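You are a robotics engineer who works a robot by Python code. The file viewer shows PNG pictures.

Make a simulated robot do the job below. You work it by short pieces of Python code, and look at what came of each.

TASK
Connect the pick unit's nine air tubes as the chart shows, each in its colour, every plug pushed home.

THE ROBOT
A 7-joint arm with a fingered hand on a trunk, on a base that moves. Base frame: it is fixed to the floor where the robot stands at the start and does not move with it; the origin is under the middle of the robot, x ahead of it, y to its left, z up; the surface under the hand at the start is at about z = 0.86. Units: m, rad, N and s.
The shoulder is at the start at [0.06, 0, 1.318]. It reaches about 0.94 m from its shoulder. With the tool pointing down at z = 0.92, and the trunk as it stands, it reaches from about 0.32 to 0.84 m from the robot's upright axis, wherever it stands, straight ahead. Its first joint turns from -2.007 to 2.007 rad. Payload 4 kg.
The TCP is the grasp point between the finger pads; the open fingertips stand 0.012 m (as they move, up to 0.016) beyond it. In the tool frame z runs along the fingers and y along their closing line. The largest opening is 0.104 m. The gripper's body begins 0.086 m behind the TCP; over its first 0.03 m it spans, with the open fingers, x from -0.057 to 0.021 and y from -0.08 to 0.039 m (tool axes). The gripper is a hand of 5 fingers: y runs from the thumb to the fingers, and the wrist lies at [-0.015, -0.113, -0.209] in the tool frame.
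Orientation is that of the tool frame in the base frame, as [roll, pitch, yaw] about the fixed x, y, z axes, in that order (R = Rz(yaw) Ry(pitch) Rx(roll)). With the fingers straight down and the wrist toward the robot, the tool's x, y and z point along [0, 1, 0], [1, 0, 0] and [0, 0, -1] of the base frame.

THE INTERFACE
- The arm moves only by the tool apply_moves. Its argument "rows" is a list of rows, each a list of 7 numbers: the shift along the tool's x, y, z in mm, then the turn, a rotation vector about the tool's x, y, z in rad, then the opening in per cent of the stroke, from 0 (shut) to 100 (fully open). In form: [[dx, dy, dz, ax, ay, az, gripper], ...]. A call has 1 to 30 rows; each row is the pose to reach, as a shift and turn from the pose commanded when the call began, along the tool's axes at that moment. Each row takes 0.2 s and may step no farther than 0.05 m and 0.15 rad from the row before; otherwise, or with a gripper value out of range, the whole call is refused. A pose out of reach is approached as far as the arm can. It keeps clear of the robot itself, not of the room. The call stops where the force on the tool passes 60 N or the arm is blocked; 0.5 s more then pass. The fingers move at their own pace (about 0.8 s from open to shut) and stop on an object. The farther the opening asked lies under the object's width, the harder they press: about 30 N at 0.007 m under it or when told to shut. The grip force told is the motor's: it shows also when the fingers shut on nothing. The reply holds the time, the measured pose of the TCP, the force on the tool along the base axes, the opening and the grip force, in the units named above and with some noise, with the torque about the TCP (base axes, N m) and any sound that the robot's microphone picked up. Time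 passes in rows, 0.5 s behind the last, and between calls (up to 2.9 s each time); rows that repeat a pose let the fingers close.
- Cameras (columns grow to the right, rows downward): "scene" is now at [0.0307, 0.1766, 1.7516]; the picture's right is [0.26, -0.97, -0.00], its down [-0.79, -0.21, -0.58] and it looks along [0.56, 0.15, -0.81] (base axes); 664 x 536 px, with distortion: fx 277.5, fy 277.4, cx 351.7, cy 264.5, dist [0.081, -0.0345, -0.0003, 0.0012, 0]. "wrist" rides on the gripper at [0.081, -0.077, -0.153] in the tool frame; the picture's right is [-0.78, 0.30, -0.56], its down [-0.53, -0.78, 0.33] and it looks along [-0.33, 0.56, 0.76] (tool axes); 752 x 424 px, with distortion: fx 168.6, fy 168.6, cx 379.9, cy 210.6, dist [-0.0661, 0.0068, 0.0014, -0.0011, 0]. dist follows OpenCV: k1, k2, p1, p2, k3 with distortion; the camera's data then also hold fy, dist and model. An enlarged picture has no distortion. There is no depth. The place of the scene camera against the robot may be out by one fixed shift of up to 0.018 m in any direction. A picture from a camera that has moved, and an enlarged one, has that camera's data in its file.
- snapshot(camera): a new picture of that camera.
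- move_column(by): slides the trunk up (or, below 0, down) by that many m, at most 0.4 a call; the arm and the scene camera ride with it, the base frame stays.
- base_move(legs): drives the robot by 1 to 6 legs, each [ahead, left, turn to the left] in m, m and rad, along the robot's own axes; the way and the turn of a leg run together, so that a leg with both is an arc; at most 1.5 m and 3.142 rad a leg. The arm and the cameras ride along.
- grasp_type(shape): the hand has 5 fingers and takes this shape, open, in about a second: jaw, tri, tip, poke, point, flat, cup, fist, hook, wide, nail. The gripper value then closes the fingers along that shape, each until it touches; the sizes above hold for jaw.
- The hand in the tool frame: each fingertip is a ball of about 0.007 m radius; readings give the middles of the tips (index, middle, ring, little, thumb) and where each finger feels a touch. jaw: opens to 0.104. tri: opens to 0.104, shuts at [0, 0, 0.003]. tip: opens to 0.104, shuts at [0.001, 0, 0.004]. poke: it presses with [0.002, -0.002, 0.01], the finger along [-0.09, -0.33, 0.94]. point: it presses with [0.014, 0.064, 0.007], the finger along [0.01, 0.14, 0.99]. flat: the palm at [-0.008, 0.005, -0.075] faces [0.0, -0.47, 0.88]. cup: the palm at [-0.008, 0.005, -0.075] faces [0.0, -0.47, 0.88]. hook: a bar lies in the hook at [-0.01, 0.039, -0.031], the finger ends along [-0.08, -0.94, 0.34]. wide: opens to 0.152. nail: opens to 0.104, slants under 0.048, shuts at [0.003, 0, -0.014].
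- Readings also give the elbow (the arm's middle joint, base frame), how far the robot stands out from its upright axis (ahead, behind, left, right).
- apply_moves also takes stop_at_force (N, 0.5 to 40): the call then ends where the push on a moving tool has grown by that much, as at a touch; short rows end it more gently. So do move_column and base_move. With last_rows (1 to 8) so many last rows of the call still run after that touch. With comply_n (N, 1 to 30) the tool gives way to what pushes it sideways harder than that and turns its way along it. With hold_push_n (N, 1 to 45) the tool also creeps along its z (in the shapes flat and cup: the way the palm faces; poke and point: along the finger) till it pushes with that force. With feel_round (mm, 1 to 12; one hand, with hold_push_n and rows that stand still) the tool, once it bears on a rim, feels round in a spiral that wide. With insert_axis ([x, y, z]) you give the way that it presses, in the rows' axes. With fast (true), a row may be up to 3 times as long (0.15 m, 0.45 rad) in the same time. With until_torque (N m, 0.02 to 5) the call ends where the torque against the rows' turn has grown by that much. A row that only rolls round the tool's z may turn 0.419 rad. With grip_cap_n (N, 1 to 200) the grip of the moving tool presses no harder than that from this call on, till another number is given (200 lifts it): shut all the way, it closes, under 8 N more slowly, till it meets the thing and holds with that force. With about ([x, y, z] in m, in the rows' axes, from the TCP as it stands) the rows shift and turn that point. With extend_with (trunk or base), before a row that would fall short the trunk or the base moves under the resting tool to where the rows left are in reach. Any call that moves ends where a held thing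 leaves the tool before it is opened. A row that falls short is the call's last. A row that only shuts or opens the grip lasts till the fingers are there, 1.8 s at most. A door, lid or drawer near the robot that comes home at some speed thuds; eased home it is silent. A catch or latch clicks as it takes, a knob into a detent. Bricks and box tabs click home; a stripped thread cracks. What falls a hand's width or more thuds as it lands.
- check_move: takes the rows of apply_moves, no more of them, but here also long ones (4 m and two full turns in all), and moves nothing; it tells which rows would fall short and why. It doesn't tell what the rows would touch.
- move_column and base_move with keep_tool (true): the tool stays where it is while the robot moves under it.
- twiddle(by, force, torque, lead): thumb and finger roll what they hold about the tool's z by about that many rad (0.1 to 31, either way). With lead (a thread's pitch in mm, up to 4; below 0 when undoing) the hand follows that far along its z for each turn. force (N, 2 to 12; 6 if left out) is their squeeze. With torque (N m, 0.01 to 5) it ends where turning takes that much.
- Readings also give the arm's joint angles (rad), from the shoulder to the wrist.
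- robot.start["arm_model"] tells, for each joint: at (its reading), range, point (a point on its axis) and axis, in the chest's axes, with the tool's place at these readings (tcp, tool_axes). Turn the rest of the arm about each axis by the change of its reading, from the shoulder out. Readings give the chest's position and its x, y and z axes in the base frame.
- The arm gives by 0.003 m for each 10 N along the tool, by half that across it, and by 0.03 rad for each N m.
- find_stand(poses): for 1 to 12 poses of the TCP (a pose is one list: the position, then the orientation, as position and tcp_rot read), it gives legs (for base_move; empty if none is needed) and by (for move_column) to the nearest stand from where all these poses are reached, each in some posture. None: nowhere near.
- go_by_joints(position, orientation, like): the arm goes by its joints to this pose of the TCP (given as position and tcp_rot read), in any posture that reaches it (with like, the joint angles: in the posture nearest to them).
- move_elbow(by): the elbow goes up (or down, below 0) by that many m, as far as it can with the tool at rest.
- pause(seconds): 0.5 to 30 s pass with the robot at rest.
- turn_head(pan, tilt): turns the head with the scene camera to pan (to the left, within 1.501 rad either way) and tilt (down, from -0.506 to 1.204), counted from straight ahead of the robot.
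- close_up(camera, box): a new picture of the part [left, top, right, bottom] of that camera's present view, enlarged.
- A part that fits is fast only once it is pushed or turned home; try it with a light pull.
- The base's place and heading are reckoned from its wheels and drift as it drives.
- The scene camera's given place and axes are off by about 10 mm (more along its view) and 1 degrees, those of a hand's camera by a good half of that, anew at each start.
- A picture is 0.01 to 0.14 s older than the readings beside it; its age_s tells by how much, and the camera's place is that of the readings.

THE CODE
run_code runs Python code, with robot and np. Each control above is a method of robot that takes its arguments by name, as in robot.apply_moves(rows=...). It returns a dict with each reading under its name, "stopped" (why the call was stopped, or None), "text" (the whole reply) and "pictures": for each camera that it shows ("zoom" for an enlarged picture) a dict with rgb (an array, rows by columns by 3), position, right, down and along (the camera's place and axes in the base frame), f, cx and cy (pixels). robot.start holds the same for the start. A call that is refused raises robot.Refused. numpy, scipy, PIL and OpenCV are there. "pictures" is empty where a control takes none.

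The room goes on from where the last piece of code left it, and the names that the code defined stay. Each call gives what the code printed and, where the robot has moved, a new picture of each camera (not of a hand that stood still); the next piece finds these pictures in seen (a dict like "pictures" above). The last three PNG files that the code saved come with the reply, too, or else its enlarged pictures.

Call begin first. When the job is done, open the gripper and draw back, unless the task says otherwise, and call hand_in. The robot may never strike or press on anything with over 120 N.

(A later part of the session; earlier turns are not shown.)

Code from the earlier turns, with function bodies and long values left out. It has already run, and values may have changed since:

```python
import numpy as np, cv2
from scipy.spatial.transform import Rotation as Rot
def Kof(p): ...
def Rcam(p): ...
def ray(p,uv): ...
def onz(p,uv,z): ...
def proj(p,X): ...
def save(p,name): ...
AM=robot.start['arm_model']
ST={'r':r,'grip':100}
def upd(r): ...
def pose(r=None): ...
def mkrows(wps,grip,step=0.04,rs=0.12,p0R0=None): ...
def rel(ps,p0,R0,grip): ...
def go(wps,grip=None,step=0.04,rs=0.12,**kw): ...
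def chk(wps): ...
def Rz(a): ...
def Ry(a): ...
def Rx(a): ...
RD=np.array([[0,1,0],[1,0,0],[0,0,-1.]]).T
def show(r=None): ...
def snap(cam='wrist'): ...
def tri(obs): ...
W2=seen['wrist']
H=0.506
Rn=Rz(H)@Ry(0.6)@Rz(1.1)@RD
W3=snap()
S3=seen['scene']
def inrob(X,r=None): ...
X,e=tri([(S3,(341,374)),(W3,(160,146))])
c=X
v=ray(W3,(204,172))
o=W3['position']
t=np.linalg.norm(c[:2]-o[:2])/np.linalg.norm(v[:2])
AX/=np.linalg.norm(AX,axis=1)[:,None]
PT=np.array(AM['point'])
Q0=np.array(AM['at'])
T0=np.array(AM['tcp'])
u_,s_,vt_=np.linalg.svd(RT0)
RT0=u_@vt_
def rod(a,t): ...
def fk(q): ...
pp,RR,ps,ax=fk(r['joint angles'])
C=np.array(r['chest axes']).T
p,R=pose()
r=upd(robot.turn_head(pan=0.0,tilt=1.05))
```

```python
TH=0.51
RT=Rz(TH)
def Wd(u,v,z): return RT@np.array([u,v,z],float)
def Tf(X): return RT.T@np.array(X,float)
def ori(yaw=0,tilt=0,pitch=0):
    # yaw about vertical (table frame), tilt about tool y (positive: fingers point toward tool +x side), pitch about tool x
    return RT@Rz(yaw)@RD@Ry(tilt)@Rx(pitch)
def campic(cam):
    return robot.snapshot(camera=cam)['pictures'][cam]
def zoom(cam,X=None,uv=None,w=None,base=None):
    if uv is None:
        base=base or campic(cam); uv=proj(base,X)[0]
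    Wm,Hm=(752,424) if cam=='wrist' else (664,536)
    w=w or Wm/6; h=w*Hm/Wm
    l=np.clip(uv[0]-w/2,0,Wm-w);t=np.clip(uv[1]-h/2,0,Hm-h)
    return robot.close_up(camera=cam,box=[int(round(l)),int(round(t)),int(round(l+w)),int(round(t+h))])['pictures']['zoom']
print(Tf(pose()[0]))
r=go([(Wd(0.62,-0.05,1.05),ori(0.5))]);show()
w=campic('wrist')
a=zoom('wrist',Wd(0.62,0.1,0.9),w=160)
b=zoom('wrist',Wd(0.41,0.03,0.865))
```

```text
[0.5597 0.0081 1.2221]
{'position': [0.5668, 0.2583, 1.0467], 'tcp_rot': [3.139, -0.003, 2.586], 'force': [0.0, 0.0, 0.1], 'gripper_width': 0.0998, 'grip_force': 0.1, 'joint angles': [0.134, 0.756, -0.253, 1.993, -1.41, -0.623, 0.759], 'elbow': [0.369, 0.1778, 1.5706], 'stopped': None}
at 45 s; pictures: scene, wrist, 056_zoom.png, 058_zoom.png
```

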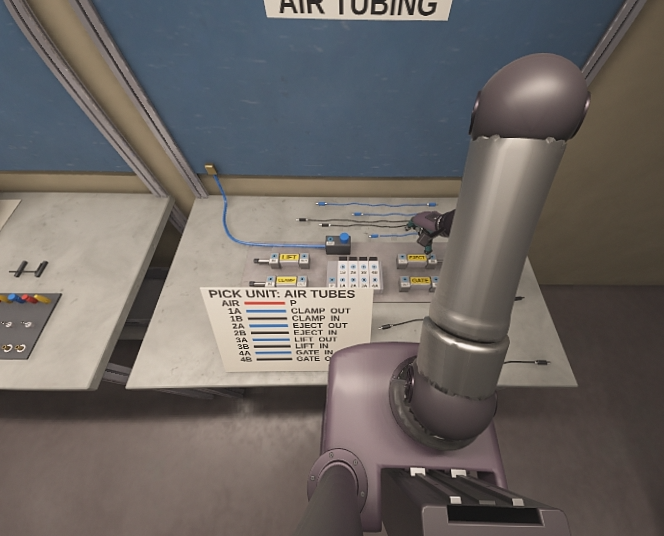

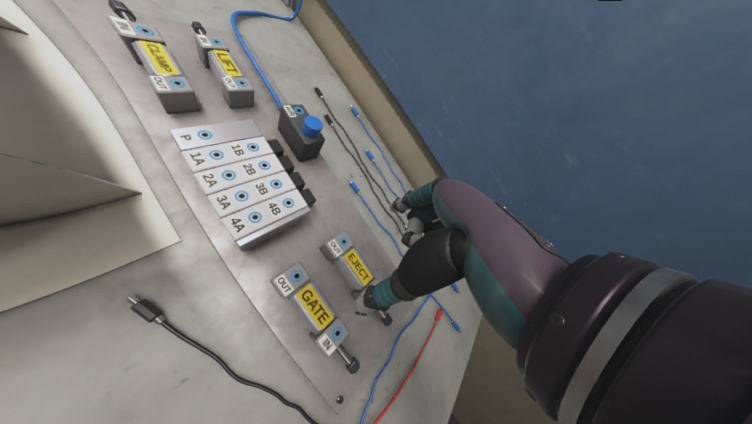

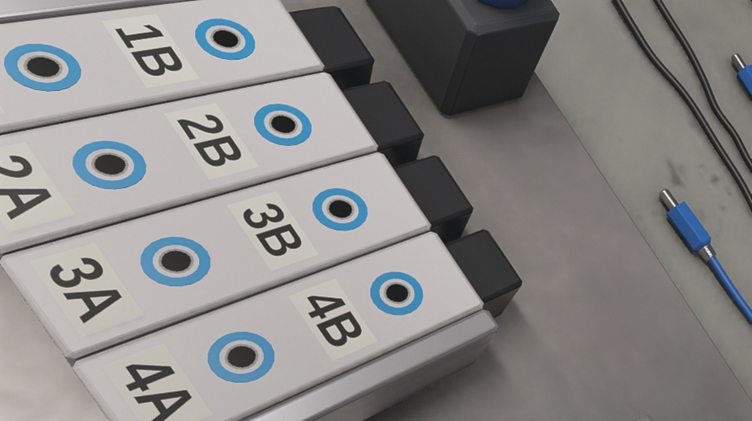

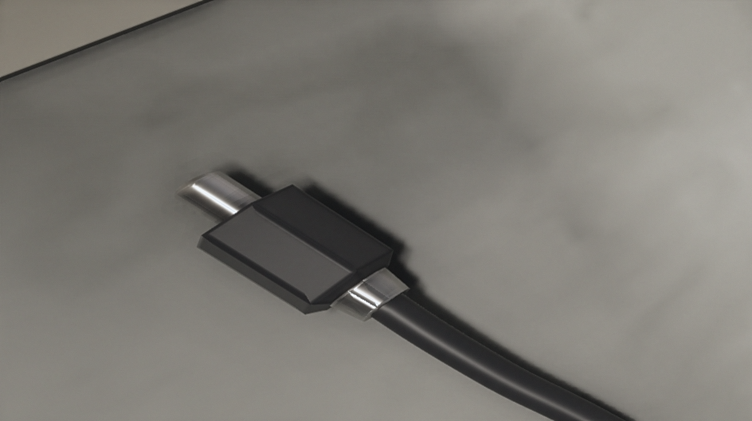

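```python
px=dict(CI=(145,31),CO=(176,83),LI=(218,44),LO=(240,82),AIR=(299,111),P=(205,134),A1=(217,155),A2=(229,175),A3=(242,196),A4=(255,217),B1=(253,148),B2=(264,165),B3=(276,183),B4=(288,202),EO=(344,241),GO=(297,276),GI=(338,333))
PORT={k:onz(w,uv,0.905) for k,uv in px.items()}
PORT['EI']=PORT['GI']+PORT['EO']-PORT['GO']
for k in PORT: print(k,Tf(PORT[k]))
COR={'wrist':np.zeros(6),'scene':np.zeros(6)}
def corr(p,cam,c=None):
    c=COR[cam] if c is None else c
    R=Rcam(p);q=dict(p);q['position']=np.array(p['position'])+R@c[:3]
    R2=R@Rot.from_rotvec(c[3:6]).as_matrix();q['right'],q['down'],q['along']=R2.T
    return q
def rectify(p,X,half=0.02,res=0.0002,halfv=None):
    # top view in table frame: up = +u, left = +v
    hv=halfv or half
    n=int(2*half/res);m=int(2*hv/res);c=Tf(X)
    uu=c[0]+half-(np.arange(n)+.5)*res;vv=c[1]+hv-(np.arange(m)+.5)*res
    U,Vv=np.meshgrid(uu,vv,indexing='ij')
    P=np.stack([U,Vv,np.full_like(U,c[2])],-1).reshape(-1,3)@RT.T
    Xc=(P-p['position'])@Rcam(p)
    x=Xc[:,0]/Xc[:,2];y=Xc[:,1]/Xc[:,2]
    if 'dist' in p:
        k1,k2,p1,p2,k3=p['dist'];r2=x*x+y*y;f=1+k1*r2+k2*r2*r2
        x,y=x*f+2*p1*x*y+p2*(r2+2*x*x),y*f+p1*(r2+2*y*y)+2*p2*x*y
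    mx=(x*p['f']+p['cx']).reshape(n,m).astype(np.float32);my=(y*p.get('fy',p['f'])+p['cy']).reshape(n,m).astype(np.float32)
    mx[(Xc[:,2]<0).reshape(n,m)]=-10
    im=cv2.remap(p['rgb'],mx,my,cv2.INTER_LINEAR)
    back=lambda col,row: Wd(c[0]+half-(row+.5)*res,c[1]+hv-(col+.5)*res,c[2])
    return im,back
def findring(p,X,half=0.022):
    im,back=rectify(p,X,half)
    f=im.astype(int);m=((f[...,2]-f[...,0]>45)&(f[...,1]-f[...,0]>20)).astype(np.uint8)
    cs,h=cv2.findContours(m,cv2.RETR_CCOMP,cv2.CHAIN_APPROX_NONE)
    best=None
    for i,c in enumerate(cs):
        if h[0][i][3]!=-1 or h[0][i][2]==-1 or len(c)<100: continue
        (cx,cy),(a,b),_=cv2.fitEllipse(c)
        if not(55<a<100 and b/a<1.12): continue
        rr=np.linalg.norm(c[:,0]-[cx,cy],axis=1)
        if rr.std()>1.3: continue
        d=np.hypot(cx-im.shape[1]/2,cy-im.shape[0]/2)
        if best is None or d<best[0]: best=(d,cx,cy,(a+b)/2*0.2)
    if best is None: return None
    Y=back(best[1],best[2]); return proj(p,Y)[0],Y,best[3]
OBS=[]
def collect(cam,keys=None,store=True):
    base=campic(cam);bc=corr(base,cam);out={}
    Wm,Hm=(752,424) if cam=='wrist' else (664,536)
    zs=[]
    for k in (keys or PORT):
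        X=PORT[k]
        if (X-bc['position'])@bc['along']<0.05: continue
        if np.degrees(np.arccos((X-bc['position'])@bc['along']/np.linalg.norm(X-bc['position'])))>66: continue
        uv=proj(bc,X)[0]
        if not(15<uv[0]<Wm-15 and 15<uv[1]<Hm-15): continue
        z=None
        for zz in zs:
            q=proj(corr(zz,cam),X)[0];hh,ww=zz['rgb'].shape[:2]
            if 70<q[0]<ww-70 and 70<q[1]<hh-70: z=zz
        if z is None: z=zoom(cam,uv=uv,w=170 if cam=='wrist' else 111); zs.append(z)
        f=findring(corr(z,cam),X)
        if f is None or np.linalg.norm(f[1]-X)>0.015: continue
        zc={a:b for a,b in z.items() if a!='rgb'}
        if store: OBS.append((cam,k,zc,f[0],len(VIEWS)))
        out[k]=f
    if store: VIEWS.append(cam)
    return out
VIEWS=[]
o=collect('wrist');print({k:(round(v[2],1),(Tf(v[1])-Tf(PORT[k])).round(4)) for k,v in o.items()})
save(np.zeros((8,8,3),np.uint8),'x.png')
```

```text
CI [0.5457 0.4382 0.905 ]
CO [0.5462 0.3288 0.905 ]
LI [0.6417 0.4337 0.905 ]
LO [0.6406 0.332  0.905 ]
AIR [0.722  0.2531 0.905 ]
P [0.5472 0.2248 0.905 ]
A1 [0.5474 0.1844 0.905 ]
A2 [0.5479 0.147  0.905 ]
A3 [0.5486 0.1084 0.905 ]
A4 [0.5489 0.0706 0.905 ]
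B1 [0.5992 0.184  0.905 ]
B2 [0.6004 0.1483 0.905 ]
B3 [0.6018 0.111  0.905 ]
B4 [0.6021 0.0725 0.905 ]
EO [ 0.6495 -0.0357  0.905 ]
GO [ 0.5538 -0.0386  0.905 ]
GI [ 0.5559 -0.1487  0.905 ]
EI [ 0.6517 -0.1459  0.905 ]
{'CI': (18.1, array([0.0003, 0.0009, 0.    ])), 'CO': (18.0, array([ 0.0015, -0.    ,  0.    ])), 'LI': (18.1, array([-0.0006,  0.0062,  0.    ])), 'LO': (18.1, array([ 0.0023, -0.0024,  0.    ])), 'AIR': (20.1, array([0.0004, 0.0014, 0.    ])), 'P': (17.9, array([-0.0008, -0.0013,  0.    ])), 'A1': (17.8, array([-0.0004,  0.0007,  0.    ])), 'A2': (17.7, array([-0.0004, -0.0001,  0.    ])), 'A3': (17.7, array([-0.0005,  0.0001,  0.    ])), 'A4': (17.6, array([-0.0001, -0.0003,  0.    ])), 'B1': (17.9, array([0.0009, 0.0019, 0.    ])), 'B2': (17.8, array([ 0.0003, -0.0007,  0.    ])), 'B3': (17.8, array([-0.0005, -0.0016,  0.    ])), 'B4': (17.8, array([-0.0002, -0.0014,  0.    ])), 'EO': (17.8, array([-0.0008, -0.0009,  0.    ])), 'GO': (17.6, array([-0.0002,  0.0005,  0.    ])), 'GI': (17.7, array([-0.0007,  0.0003,  0.    ]))}
at 45 s; pictures: x.png
```

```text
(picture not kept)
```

```python
SPH=np.array([[0,0.02,0.004,0.008],[0,-0.02,0.003,0.008],[0.003,0.038,-0.02,0.012],[0.005,0.03,-0.06,0.013],[0,-0.04,-0.02,0.012],[0,-0.04,-0.06,0.02],
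 [-0.012,0.028,-0.035,0.011],[-0.03,0.025,-0.042,0.011],[-0.044,0.02,-0.05,0.011],[-0.017,0.0,-0.09,0.04],[-0.017,-0.04,-0.12,0.04],[-0.015,-0.071,-0.153,0.045],[-0.015,-0.113,-0.209,0.06],[0.084,-0.084,-0.162,0.034]])
CH=dict(ub=0.276,ut=0.425,zt=1.115,v0=0.09,v1=0.53)
ZT=0.86
def dchart(P):
    P=np.atleast_2d(P)@RT  # to table frame
    a=np.array([CH['ub'],ZT]);b=np.array([CH['ut'],CH['zt']]);d=b-a
    t=np.clip(((P[:,[0,2]]-a)@d)/(d@d),0,1);e=np.linalg.norm(P[:,[0,2]]-(a+t[:,None]*d),axis=1)
    dv=np.maximum(0,np.maximum(CH['v0']-P[:,1],P[:,1]-CH['v1']))
    return np.hypot(e,dv)
def clear(p,R):
    P=p+SPH[:,:3]@R.T;r=SPH[:,3]
    return dict(chart=round(float((dchart(P)-r).min()),3),wall=round(float((0.97-(P@RT)[:,0]-r).min()),3),body_z=round(float((P[2:,2]-r[2:]).min()),3))
def pathclear(wps):
    cs=[clear(p,R) for p,R in mkrows(wps,0,0.02,0.06)]
    return {k:min(c[k] for c in cs) for k in cs[0]}
collect('scene')
poses=[(Wd(0.66,-0.02,1.0),ori(0.0,0.5)),(Wd(0.68,0.12,1.02),ori(0.5,0.7)),(Wd(0.72,0.25,1.05),ori(0.9,0.3)),(Wd(0.70,0.05,1.08),ori(0.0,-0.4)),(Wd(0.62,-0.12,1.02),ori(-0.3,0.0,0.0)),(Wd(0.6,-0.1,1.0),ori(1.2,0.0,0.2))]
print(chk(poses))
for q in poses:
    c=pathclear([q]);print(c)
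    if c['chart']<0.04 or c['wall']<0.04 or c['body_z']<0.95: print('skip');continue
    r=go([q]);r=upd(robot.pause(seconds=0.5));show();o=collect('wrist');print(list(o))
save(np.zeros((8,8,3),np.uint8),'x.png')
```

```text
every row is in reach
fingertips at the last pose, as now bent (base frame): [[0.565, 0.257, 0.988], [0.58, 0.212, 1.049], [0.596, 0.213, 1.058], [0.608, 0.215, 1.065], [0.58, 0.147, 1.012]]
{'chart': 0.133, 'wall': 0.26, 'body_z': 1.006}
{'position': [0.5858, 0.3028, 1.0012], 'tcp_rot': [-3.14, -0.494, 2.075], 'force': [-0.5, -0.6, -0.5], 'gripper_width': 0.0998, 'grip_force': 0.1, 'joint angles': [0.267, 0.986, -0.113, 1.855, -1.206, -0.717, 1.185], 'elbow': [0.4331, 0.1625, 1.5084], 'stopped': None}
['CI', 'CO', 'LI', 'LO', 'AIR', 'P', 'A1', 'A2', 'A3', 'A4', 'B1', 'B2', 'B3', 'B4', 'GO', 'GI', 'EI']
{'chart': 0.167, 'wall': 0.216, 'body_z': 1.009}
{'position': [0.5367, 0.4383, 1.0206], 'tcp_rot': [3.141, -0.7, 2.582], 'force': [0.2, 0.4, -0.8], 'gripper_width': 0.0998, 'grip_force': 0.1, 'joint angles': [0.113, 1.098, -0.044, 1.536, -1.728, -0.937, 1.59], 'elbow': [0.4333, 0.2113, 1.48], 'stopped': None}
['CI', 'CO', 'LI', 'LO', 'P', 'A1', 'A2', 'A3', 'A4', 'B1', 'B2', 'B3', 'B4', 'EO']
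{'chart': 0.191, 'wall': 0.176, 'body_z': 1.025}
{'position': [0.504, 0.571, 1.0522], 'tcp_rot': [-3.14, -0.305, 2.981], 'force': [0.2, -0.4, -0.3], 'gripper_width': 0.0998, 'grip_force': 0.0, 'joint angles': [-0.276, 1.03, -0.124, 1.347, -1.951, -0.77, 1.669], 'elbow': [0.3582, 0.3071, 1.4978], 'stopped': None}
['LI']
{'chart': 0.17, 'wall': 0.181, 'body_z': 1.061}
{'position': [0.5849, 0.3834, 1.0784], 'tcp_rot': [3.137, 0.402, 2.079], 'force': [1.0, 0.0, -0.5], 'gripper_width': 0.0998, 'grip_force': 0.0, 'joint angles': [-0.951, 1.028, -0.927, 1.838, -1.808, -0.141, 2.248], 'elbow': [0.178, 0.3918, 1.4976], 'stopped': None}
['A1', 'A2', 'A3', 'A4', 'B1', 'B2', 'B3', 'B4', 'EO', 'GO', 'GI']
{'chart': 0.142, 'wall': 0.23, 'body_z': 1.028}
{'position': [0.6025, 0.1952, 1.0176], 'tcp_rot': [-3.141, -0.004, 1.781], 'force': [0.4, 0.5, -0.1], 'gripper_width': 0.0998, 'grip_force': 0.0, 'joint angles': [0.611, 0.829, 0.321, 2.053, -2.787, 0.384, 2.601], 'elbow': [0.4026, 0.0676, 1.5575], 'stopped': None}
['A3', 'A4', 'B2', 'B3', 'B4', 'EO', 'GO', 'GI', 'EI']
{'chart': 0.142, 'wall': 0.3, 'body_z': 1.0}
{'position': [0.5717, 0.2086, 1.0011], 'tcp_rot': [-2.942, 0.0, -3.003], 'force': [-0.2, 0.2, 0.0], 'gripper_width': 0.0998, 'grip_force': 0.1, 'joint angles': [0.686, 0.951, 0.375, 1.714, -2.878, -0.565, 1.26], 'elbow': [0.428, 0.0405, 1.5185], 'stopped': None}
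['CI', 'CO', 'LI', 'LO', 'P', 'A1', 'A2', 'A3', 'A4', 'B1', 'B2', 'B3', 'B4', 'EO', 'GO', 'GI']
at 62 s; pictures: scene, wrist, x.png
```

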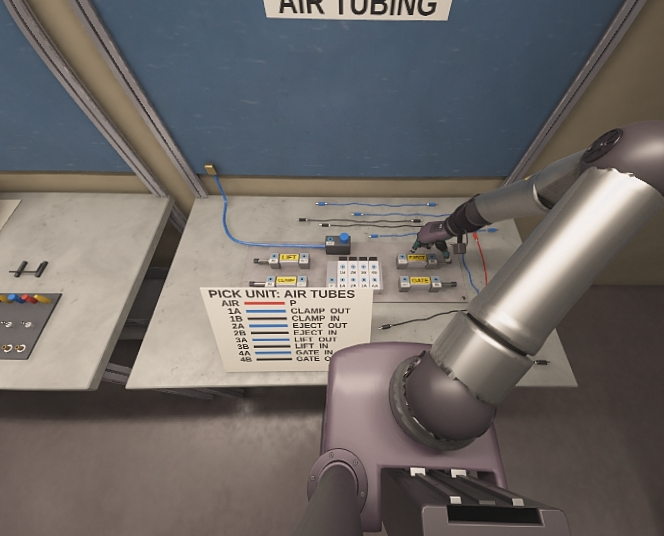

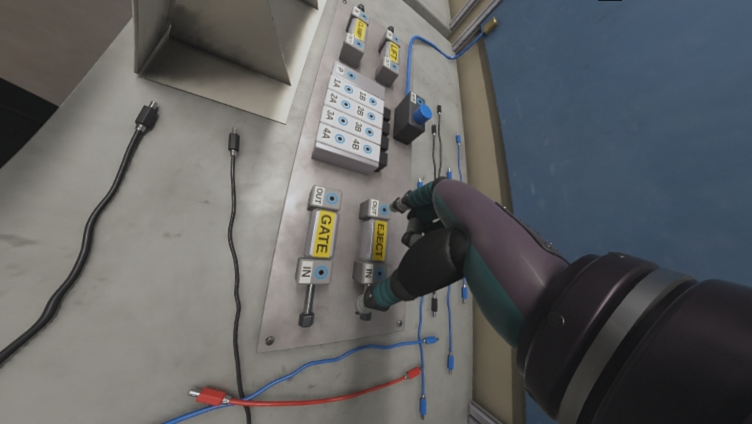

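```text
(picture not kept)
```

```python
from scipy.optimize import least_squares
def bundle(cams=('wrist',),perview=True,sp=0.0005,sr=0.002):
    ks=list(PORT);ob=[o for o in OBS if o[0] in cams];vs=sorted({o[4] for o in ob})
    x0=np.concatenate([np.array([PORT[k] for k in ks]).ravel()]+[COR[c] for c in cams]+[np.zeros(6*len(vs))])
    n=3*len(ks);m=n+6*len(cams)
    rays=[]
    for cam,k,z,uv,vi in ob:
        R=Rcam(z);rays.append((cams.index(cam),ks.index(k),R,np.array(z['position']),R.T@ray(z,uv),vs.index(vi)))
    def res(x,det=False):
        P=x[:n].reshape(-1,3);Cc=x[n:m].reshape(-1,6);D=x[m:].reshape(-1,6)
        Rs={};out=[]
        for ci,ki,R,o,d,vi in rays:
            if (ci,vi) not in Rs:
                c=Cc[ci]+D[vi];Rs[ci,vi]=(c[:3],Rot.from_rotvec(c[3:]).as_matrix())
            t,Rr=Rs[ci,vi]
            X=Rr.T@(R.T@(P[ki]-o)-t);e=np.cross(X/np.linalg.norm(X),d);out.append(e/0.0007)
        out=np.array(out)
        if det: return out*0.0007,D
        return np.concatenate([out.ravel(),(D[:,:3]/sp).ravel(),(D[:,3:]/sr).ravel(),(Cc[:,:3]/0.012).ravel(),(Cc[:,3:]/0.02).ravel(),((P-x0[:n].reshape(-1,3))/0.05).ravel()])
    s=least_squares(res,x0,loss='soft_l1',x_scale=0.001)
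    e,D=res(s.x,True);print('rms mrad',np.sqrt((e**2).sum(1).mean())*1000,'max',np.linalg.norm(e,axis=1).max()*1000);print('per view',(D*1000).round(1))
    cov=np.linalg.inv(s.jac.T@s.jac);print('sd cam',np.sqrt(np.diag(cov))[n:m]*1000)
    for i,k in enumerate(ks): PORT[k]=s.x[3*i:3*i+3]
    for i,c in enumerate(cams): COR[c]=s.x[n+6*i:n+6*i+6];print(c,COR[c])
bundle()
for k in PORT: print(k,Tf(PORT[k]))
print(len([o for o in OBS if o[0]=='scene']))
```

```text
rms mrad 0.11129067187267058 max 0.2648088889437815
per view [[ 0.6  0.1 -0.4  1.5 -0.4 -0.5]
 [-0.  -0.7 -0.1  0.6 -0.1 -0.3]
 [-0.2  0.3  0.1 -1.1 -0.4 -0.5]
 [ 0.1  0.1  0.1 -0.7  0.9 -0.3]
 [ 0.  -0.4  0.   0.7  0.6  0.4]
 [-0.3  0.4  0.3 -0.9 -0.5 -0. ]
 [-0.1 -0.2  0.   0.1 -0.   1.4]]
sd cam [0.612  0.6879 0.7888 1.9976 2.3218 2.4506]
wrist [-0.0045 -0.0001  0.0071  0.0066  0.0025 -0.0065]
CI [0.5436 0.4164 0.9139]
CO [0.5462 0.3118 0.9142]
LI [0.6339 0.4193 0.9135]
LO [0.6364 0.3143 0.914 ]
AIR [0.6979 0.2247 0.935 ]
P [0.5458 0.2114 0.9154]
A1 [0.5467 0.1754 0.9154]
A2 [0.5476 0.1393 0.9154]
A3 [0.5485 0.1033 0.9154]
A4 [0.5494 0.0673 0.9154]
B1 [0.5968 0.1767 0.9154]
B2 [0.5977 0.1406 0.9153]
B3 [0.5986 0.1046 0.9154]
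B4 [0.5995 0.0685 0.9154]
EO [ 0.645  -0.0325  0.9144]
GO [ 0.555  -0.0347  0.9143]
GI [ 0.5576 -0.1389  0.9142]
EI [ 0.6471 -0.1357  0.9163]
13
at 62 s; pictures: none, as the robot has not moved
```

```python
o=collect('scene');print(list(o))
bundle(('wrist','scene'))
for k in PORT: print(k,Tf(PORT[k]))
def grid(im,back,c,half,hv,res,step=0.05):
    im=im.copy();c=Tf(c)
    for u in np.arange(np.ceil((c[0]-half)/step)*step,c[0]+half,step):
        row=int((c[0]+half-u)/res);cv2.line(im,(0,row),(8,row),(255,255,0),1);cv2.putText(im,'%.2f'%u,(10,row+4),0,0.4,(255,255,0),1)
        for v in np.arange(np.ceil((c[1]-hv)/step)*step,c[1]+hv,step):
            col=int((c[1]+hv-v)/res);cv2.drawMarker(im,(col,row),(255,255,0),cv2.MARKER_CROSS,5,1)
    for v in np.arange(np.ceil((c[1]-hv)/step)*step,c[1]+hv,step):
        col=int((c[1]+hv-v)/res);cv2.putText(im,'%.2f'%v,(col-15,12),0,0.4,(255,255,0),1)
    return im
def mosaic(cam,c,half,hv,res,wz=None):
    base=campic(cam);bc=corr(base,cam)
    im,back=rectify(bc,c,half,res,hv)
    Wm,Hm=(752,424) if cam=='wrist' else (664,536)
    cc=Tf(c);P=np.array([Wd(cc[0]+a,cc[1]+b,cc[2]) for a in np.linspace(-half,half,15) for b in np.linspace(-hv,hv,15)])
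    d=P-bc['position'];ok=(d@bc['along'])/np.linalg.norm(d,axis=1)>0.35
    if not ok.any(): return im,back
    uv=proj(bc,P[ok]);lo=np.clip(uv.min(0),0,[Wm,Hm]);hi=np.clip(uv.max(0),0,[Wm,Hm])
    wz=wz or (190 if cam=='wrist' else 130);hz=wz*Hm/Wm
    for x in np.linspace(lo[0]+wz*.45,hi[0]-wz*.45,max(1,int(np.ceil((hi[0]-lo[0])/(wz*.85))))):
        for y in np.linspace(lo[1]+hz*.45,hi[1]-hz*.45,max(1,int(np.ceil((hi[1]-lo[1])/(hz*.85))))):
            if not ((abs(uv[:,0]-x)<wz*.6)&(abs(uv[:,1]-y)<hz*.6)).any(): continue
            z=corr(zoom(cam,uv=(x,y),w=wz),cam)
            a,_=rectify(z,c,half,res,hv);z2=dict(z);z2['rgb']=np.full(z['rgb'].shape[:2],255,np.uint8);m,_=rectify(z2,c,half,res,hv)
            im[m==255]=a[m==255]
    return im,back
def topview(cam,u,v,half,hv,res,z=None,name=None,step=0.05):
    c=Wd(u,v,z or ZP);im,back=mosaic(cam,c,half,hv,res);g=grid(im,back,c,half,hv,res,step);save(g,name or cam+'_top.png');return im,back
ZP=0.875
_=topview('scene',0.65,0.05,0.35,0.55,0.0008)
_=topview('wrist',0.65,0.05,0.35,0.55,0.0008)
```

```text
['AIR']
rms mrad 0.10300892219821693 max 0.2602488274821216
per view [[ 0.6  0.1 -0.4  1.5 -0.4 -0.4]
 [ 0.   0.  -0.   0.   0.1 -0.1]
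 [-0.  -0.7 -0.1  0.7 -0.1 -0.2]
 [-0.2  0.3  0.1 -1.  -0.4 -0.5]
 [ 0.1  0.2  0.1 -1.2  1.  -0.5]
 [ 0.1 -0.3  0.   0.7  0.7  0.4]
 [-0.3  0.4  0.3 -0.9 -0.6 -0. ]
 [-0.1 -0.2  0.   0.3 -0.   1.6]
 [-0.   0.  -0.  -0.  -0.1 -0. ]]
sd cam [0.61   0.687  0.7847 1.9795 2.317  2.4408 8.4305 7.3746 3.8092 7.6956 8.865  3.6734]
wrist [-0.0045 -0.0002  0.0071  0.0064  0.0026 -0.0061]
scene [ 0.0113  0.0029 -0.0145 -0.      0.004  -0.0244]
CI [0.5439 0.4162 0.9142]
CO [0.5464 0.3117 0.9144]
LI [0.634  0.4186 0.9141]
LO [0.6365 0.3141 0.9142]
AIR [0.6978 0.2244 0.9353]
P [0.5459 0.2114 0.9155]
A1 [0.5468 0.1754 0.9155]
A2 [0.5477 0.1394 0.9155]
A3 [0.5486 0.1034 0.9155]
A4 [0.5494 0.0673 0.9155]
B1 [0.5968 0.1766 0.9155]
B2 [0.5977 0.1406 0.9154]
B3 [0.5986 0.1046 0.9155]
B4 [0.5995 0.0686 0.9155]
EO [ 0.645  -0.0324  0.9145]
GO [ 0.555  -0.0346  0.9144]
GI [ 0.5575 -0.1389  0.9142]
EI [ 0.647  -0.1355  0.9165]
at 62 s; pictures: scene_top.png, wrist_top.png
```

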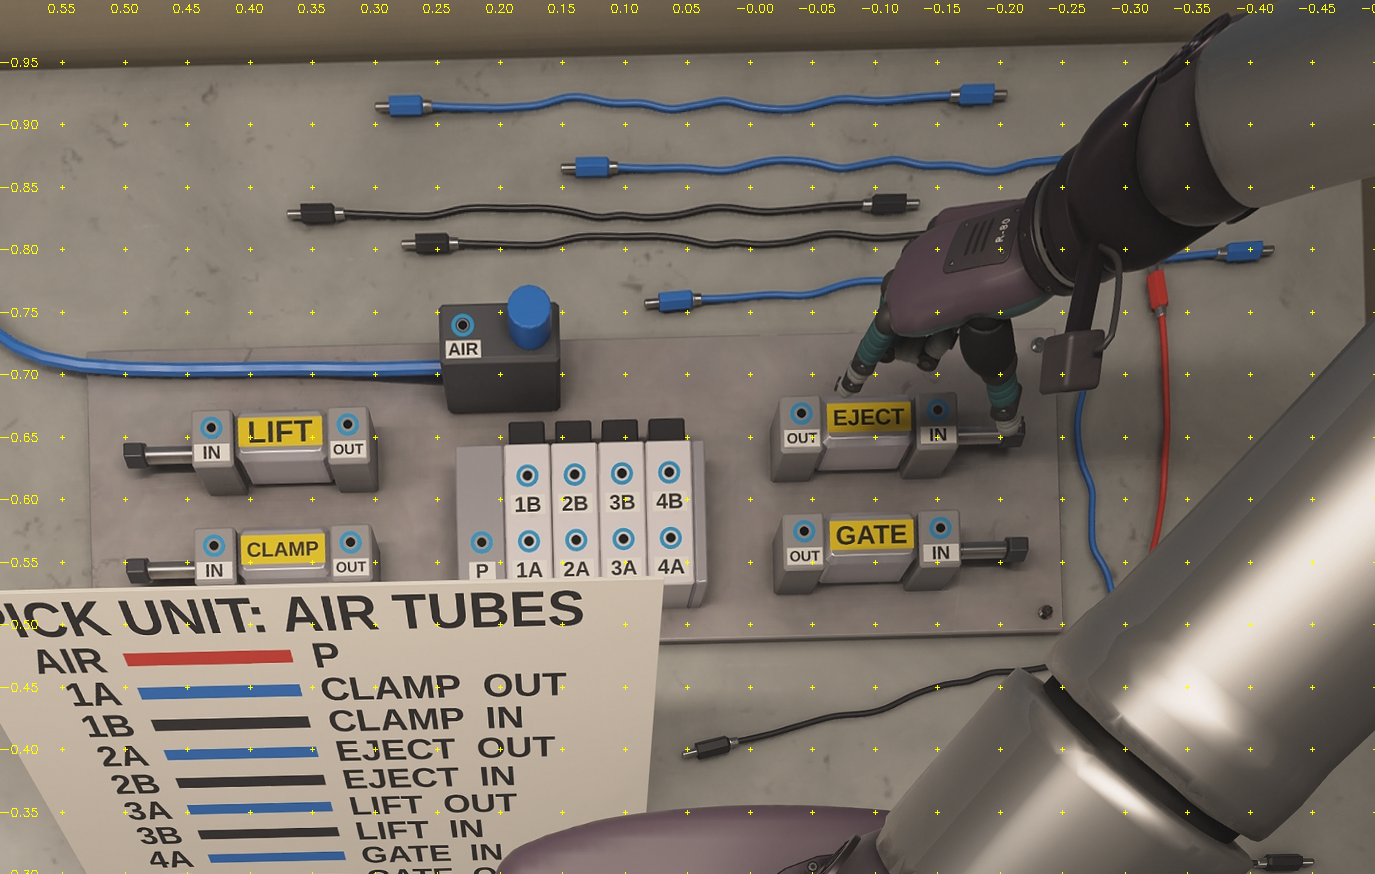

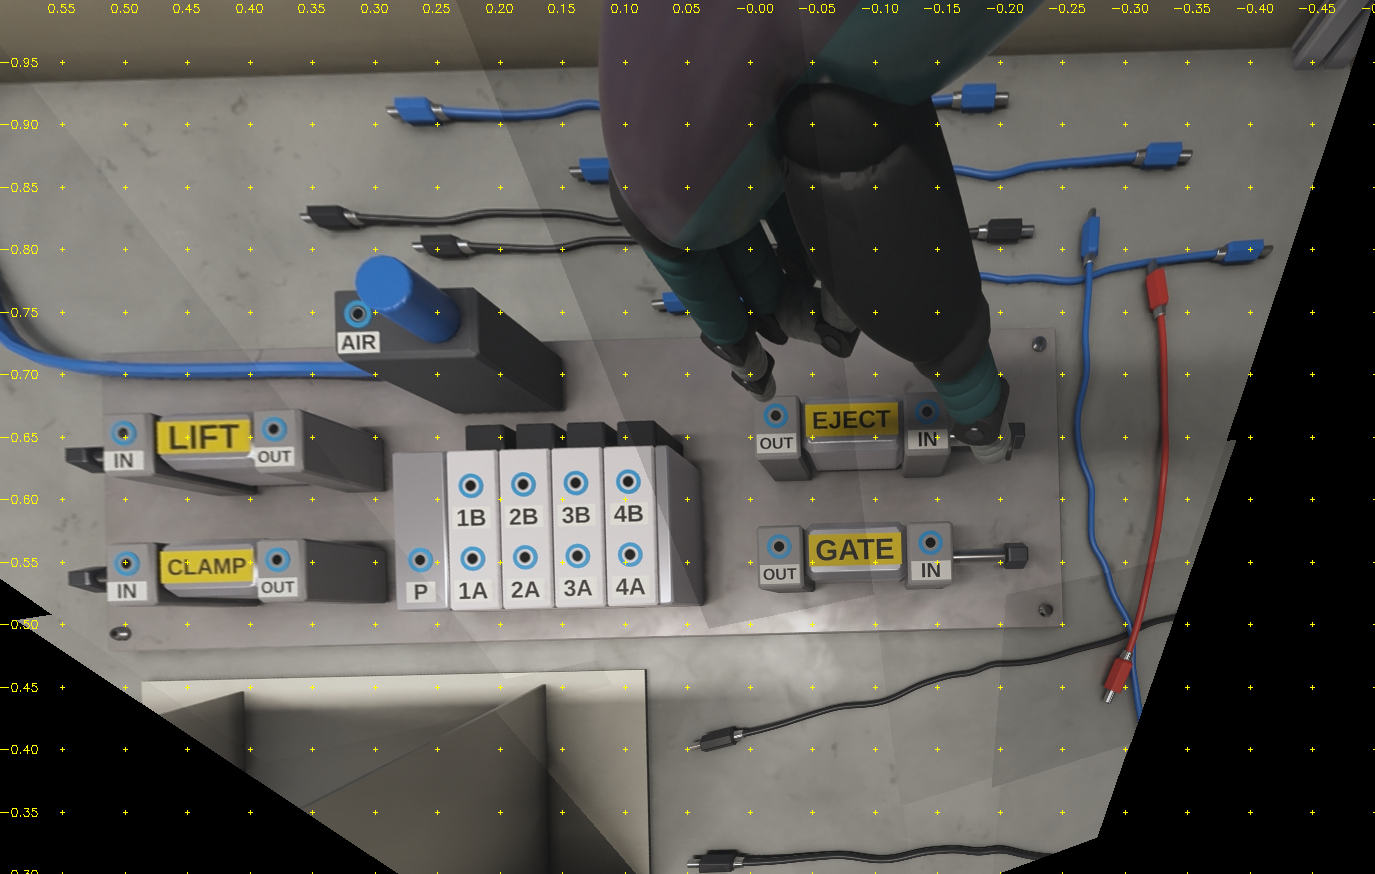

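```python
RTo=RT.copy()
TH=0.535;RT=Rz(TH)
PORT['EI']=PORT['GI']+PORT['EO']-PORT['GO']
for k in PORT: print(k,Tf(PORT[k]))
def old(u,v,z): return RTo@np.array([u,v,z])
CH.update(ub=0.276,ut=0.435,zt=1.115,v0=0.065,v1=0.485)
k1L=old(0.829,0.345,0.869);print(Tf(k1L))
wp=[(Wd(0.70,0.0,1.04),ori(0.5,0.3)),(k1L+[0,0,0.13],ori(0,0.7)),(k1L+[0,0,0.07],ori(0,0.7))]
print(pathclear(wp),chk(wp))
r=go(wp,grip=32);r=upd(robot.pause(seconds=0.5));show();print(r['fingertips'])
zw=zoom('wrist',k1L,base=corr(campic('wrist'),'wrist'))
zs=zoom('scene',k1L,base=corr(campic('scene'),'scene'))
```

```text
CI [0.5541 0.4024 0.9142]
CO [0.554  0.298  0.9144]
LI [0.6443 0.4026 0.9141]
LO [0.6442 0.2981 0.9142]
AIR [0.7032 0.2069 0.9353]
P [0.551  0.1977 0.9155]
A1 [0.551  0.1617 0.9155]
A2 [0.551  0.1256 0.9155]
A3 [0.551  0.0896 0.9155]
A4 [0.551  0.0536 0.9155]
B1 [0.6011 0.1617 0.9155]
B2 [0.6011 0.1257 0.9154]
B3 [0.601  0.0896 0.9155]
B4 [0.601  0.0536 0.9155]
EO [ 0.644  -0.0485  0.9145]
GO [ 0.5539 -0.0485  0.9144]
GI [ 0.5539 -0.1527  0.9142]
EI [ 0.644  -0.1528  0.9143]
[0.8374 0.3242 0.869 ]
{'chart': 0.164, 'wall': 0.083, 'body_z': 0.938} every row is in reach
fingertips at the last pose, as now bent (base frame): [[0.599, 0.736, 0.936], [0.57, 0.672, 0.969], [0.576, 0.656, 0.965], [0.582, 0.643, 0.963], [0.502, 0.676, 0.938]]
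{'position': [0.5552, 0.7062, 0.9403], 'tcp_rot': [-3.14, -0.698, 2.103], 'force': [0.8, 0.0, 1.3], 'gripper_width': 0.0333, 'grip_force': 0.0, 'joint angles': [0.082, 1.662, 0.92, 0.979, -2.061, 0.11, 1.815], 'elbow': [0.4662, 0.234, 1.2826], 'stopped': None}
[[0.0007, 0.024, 0.0044], [-0.0091, -0.004, -0.0462], [-0.0251, -0.0074, -0.0561], [-0.0362, -0.0077, -0.0619], [0.0001, -0.0236, 0.0028]]
at 68 s; pictures: scene, wrist, 172_zoom.png, 174_zoom.png
```

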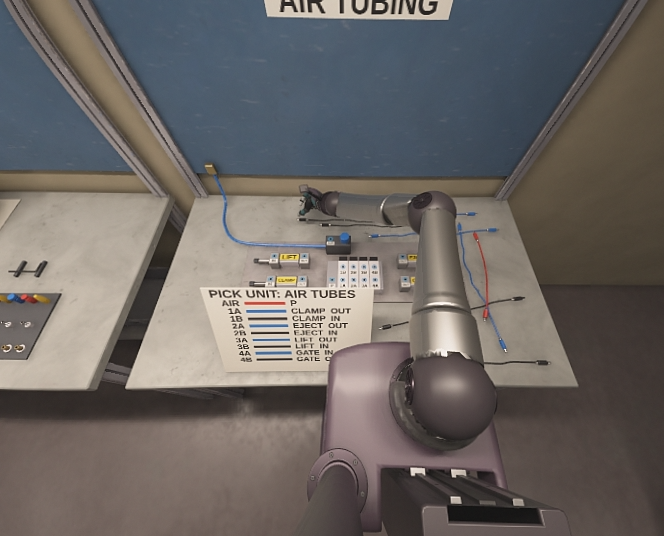

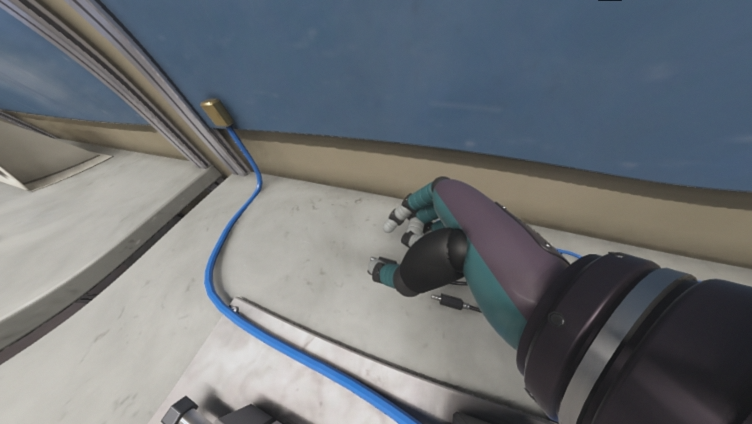

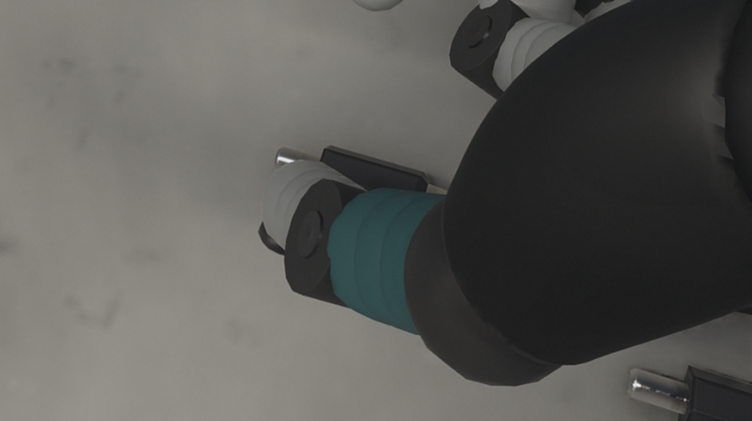

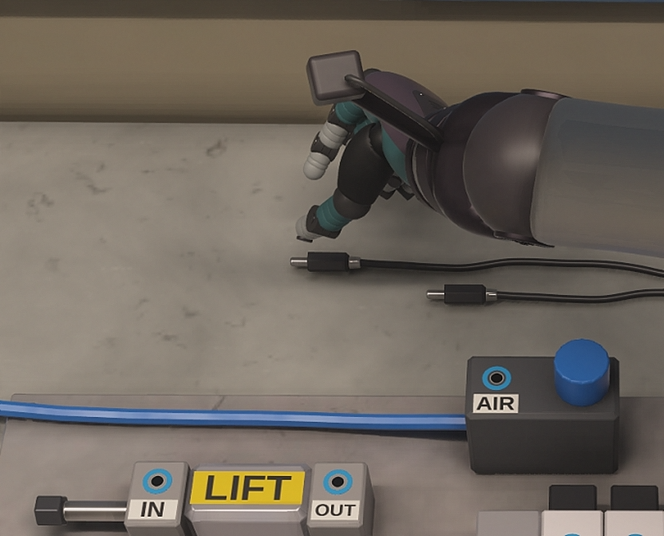

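```python
CAMT=np.array([0.081,-0.077,-0.153])
R=ori(0,0.7)
p=k1L+R@(CAMT/np.linalg.norm(CAMT))*0.04
r=go([(p,R)],grip=45);r=upd(robot.pause(seconds=0.5));show()
def cz(cam,X,w=None):
    return corr(zoom(cam,X,base=corr(campic(cam),cam),w=w),cam)
zw=cz('wrist',k1L);zs=cz('scene',k1L)
a,ba=rectify(zw,k1L,0.025,0.0001,0.04);b,bb=rectify(zs,k1L,0.025,0.0001,0.04)
save(np.vstack([grid(a,ba,k1L,0.025,0.04,0.0001,0.01),grid(b,bb,k1L,0.025,0.04,0.0001,0.01)]),'a.png');save(zw,'b.png')
print(Tf(zw['position']),Tf(zs['position']))
```

```text
{'position': [0.545, 0.689, 0.9041], 'tcp_rot': [-3.14, -0.698, 2.103], 'force': [0.1, 0.2, -0.2], 'gripper_width': 0.0455, 'grip_force': 0.1, 'joint angles': [0.161, 1.806, 1.084, 1.004, -2.279, 0.176, 1.799], 'elbow': [0.4651, 0.2084, 1.2327], 'stopped': None}
[0.7466 0.2859 1.0682] [0.1344 0.1481 1.7528]
at 69 s; pictures: scene, wrist, a.png, b.png
```

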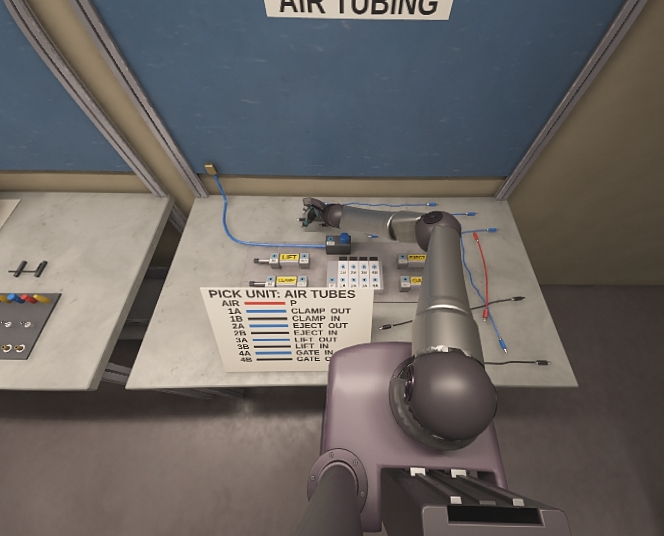

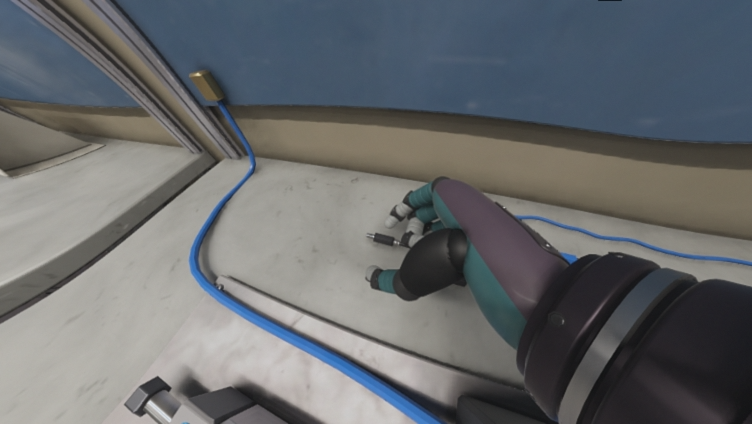

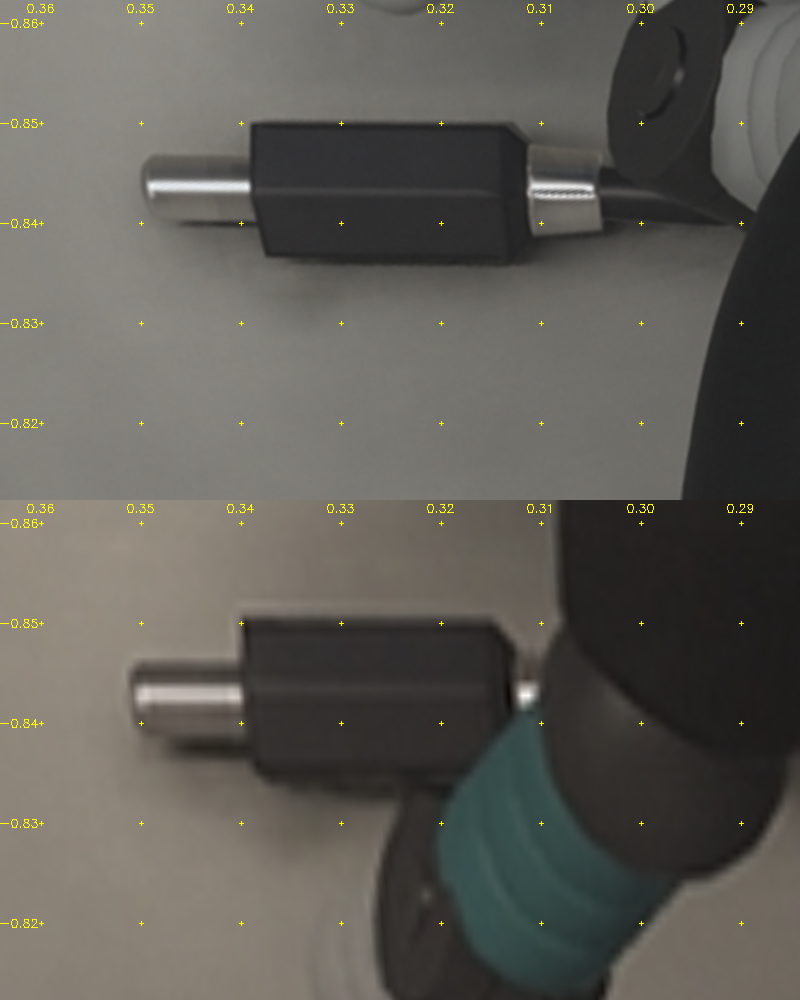

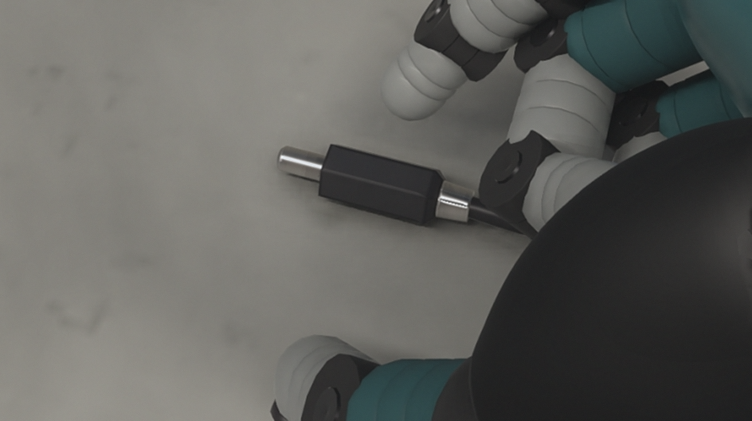

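```python
r=upd(robot.move_elbow(by=0.08));show()
G=np.array([0.0003,0,0.0035])
C=Wd(0.8440,0.3245,0.868)
R=ori(0,0.7)
r=go([(C+[0,0,0.02]-R@G,R)],grip=28);show()
r=go([(C+[0,0,-0.006]-R@G,R)],step=0.002,stop_at_force=2.0);print(r['text'])
p,R1=pose();print('tips',[Tf(p+R1@np.array(t)) for t in r['fingertips']])
zw=cz('wrist',C);save(zw,'b.png')
```

```text
{'position': [0.5447, 0.689, 0.904], 'tcp_rot': [-3.14, -0.698, 2.103], 'force': [-0.5, 0.7, -0.2], 'gripper_width': 0.0455, 'grip_force': 0.0, 'joint angles': [0.103, 1.73, 0.909, 0.995, -2.672, 0.108, 2.377], 'elbow': [0.4647, 0.2279, 1.2627], 'stopped': None}
{'position': [0.5612, 0.7098, 0.8901], 'tcp_rot': [-3.139, -0.701, 2.105], 'force': [0.0, -0.1, 1.0], 'gripper_width': 0.0338, 'grip_force': 0.0, 'joint angles': [-0.007, 1.756, 0.819, 0.803, -2.583, -0.002, 2.398], 'elbow': [0.4483, 0.2629, 1.2556], 'stopped': None}
STOPPED stopped in row 12: the force on the tool changed by as much as was asked; the commanded pose now lies on the row's line, as far along as the tool got
time_s: 74.0
position: [0.5623, 0.707, 0.8724]
tcp_rot: [-3.141, -0.697, 2.108]
force: [0.5, 0.0, 1.6]
wrist_torque: [-0.01, 0.04, -0.02]
gripper_width: 0.0283
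grip_force: 0.1
shape: tip
fingertips: [[0.0006, 0.0211, 0.0041], [-0.0091, -0.004, -0.0462], [-0.0251, -0.0072, -0.0554], [-0.0362, -0.0077, -0.0619], [0.0005, -0.0215, 0.0033]]
touch: [-, -, -, -, [-0.0048, -0.0237, 0.0123]]
joint angles: [-0.017, 1.805, 0.834, 0.744, -2.58, -0.021, 2.363]
elbow: [0.4428, 0.2641, 1.2363]
joints allow a turn about the tool's z of: [0.175, -0.524]
trunk travel left (down, up): [-0.901, 0.089]
robot x, y, heading: [0.0967, 0.0617, 0.512]
stands out: [0.769, 0.276, 0.35, 0.276]
chest position: [0.0955, 0.066, 1.3206]
chest axes: [[0.8731, 0.4876, -0.0022], [-0.4876, 0.8731, -0.0011], [0.0014, 0.002, 1.0]]
head pan, tilt: [0.0, 1.052]
stopped in row 12: the force on the tool changed by as much as was asked; the commanded pose now lies on the row's line, as far along as the tool got
tips [array([0.8653, 0.3247, 0.8696]), array([0.8403, 0.2849, 0.902 ]), array([0.8371, 0.2667, 0.8988]), array([0.8367, 0.254 , 0.8966]), array([0.8227, 0.324 , 0.8702])]
at 74 s; pictures: scene, wrist, b.png
```

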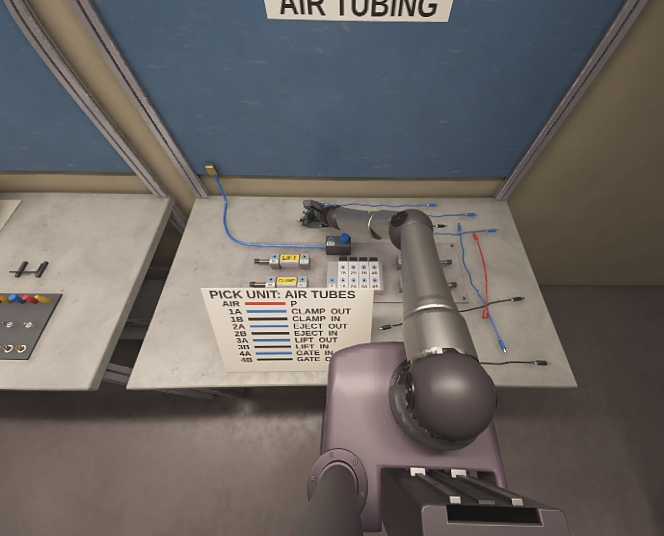

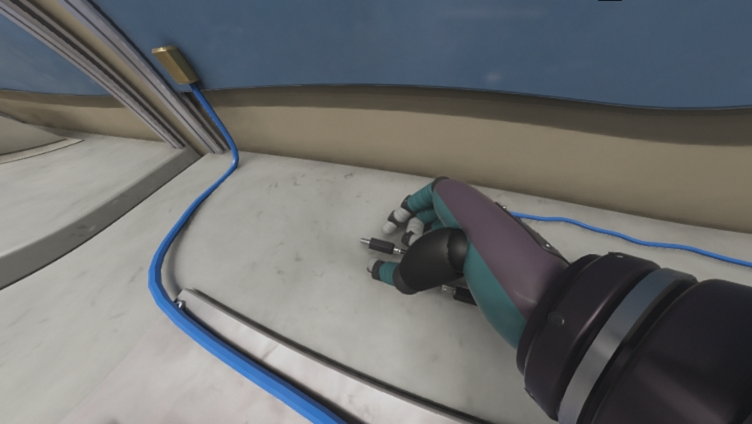

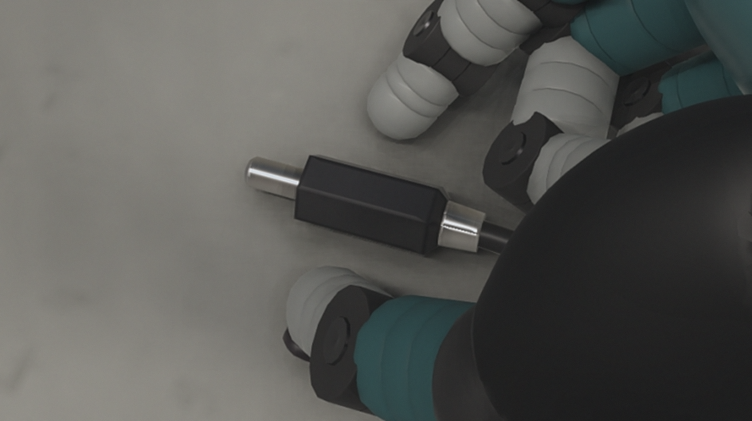

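```python
def hold(grip,n=3,**kw):
    ST['grip']=grip
    return upd(robot.apply_moves(rows=[[0,0,0,0,0,0,grip]]*n,**kw))
def tips(r=None):
    r=r or ST['r'];print('w',r['gripper_width'],'gf',r['grip_force'],'F',r['force'],'idx',r['fingertips'][0],'th',r['fingertips'][4],'touch',r.get('touch'))
r=hold(0,3,grip_cap_n=10);tips();show()
zw=cz('wrist',C);save(zw,'b.png')
```

```text
w 0.0059 gf 7.5 F [0.1, 0.4, 0.7] idx [0.0007, 0.0094, 0.0055] th [0.0009, -0.0149, 0.0026] touch [[-0.0005, 0.004, 0.0072], None, None, None, [-0.0023, -0.0095, 0.0062]]
{'position': [0.5626, 0.7069, 0.8727], 'tcp_rot': [-3.141, -0.697, 2.106], 'force': [0.1, 0.4, 0.7], 'gripper_width': 0.0059, 'grip_force': 7.5, 'joint angles': [-0.017, 1.805, 0.836, 0.744, -2.58, -0.019, 2.363], 'elbow': [0.4428, 0.2641, 1.2363], 'stopped': None}
at 75 s; pictures: scene, wrist, b.png
```

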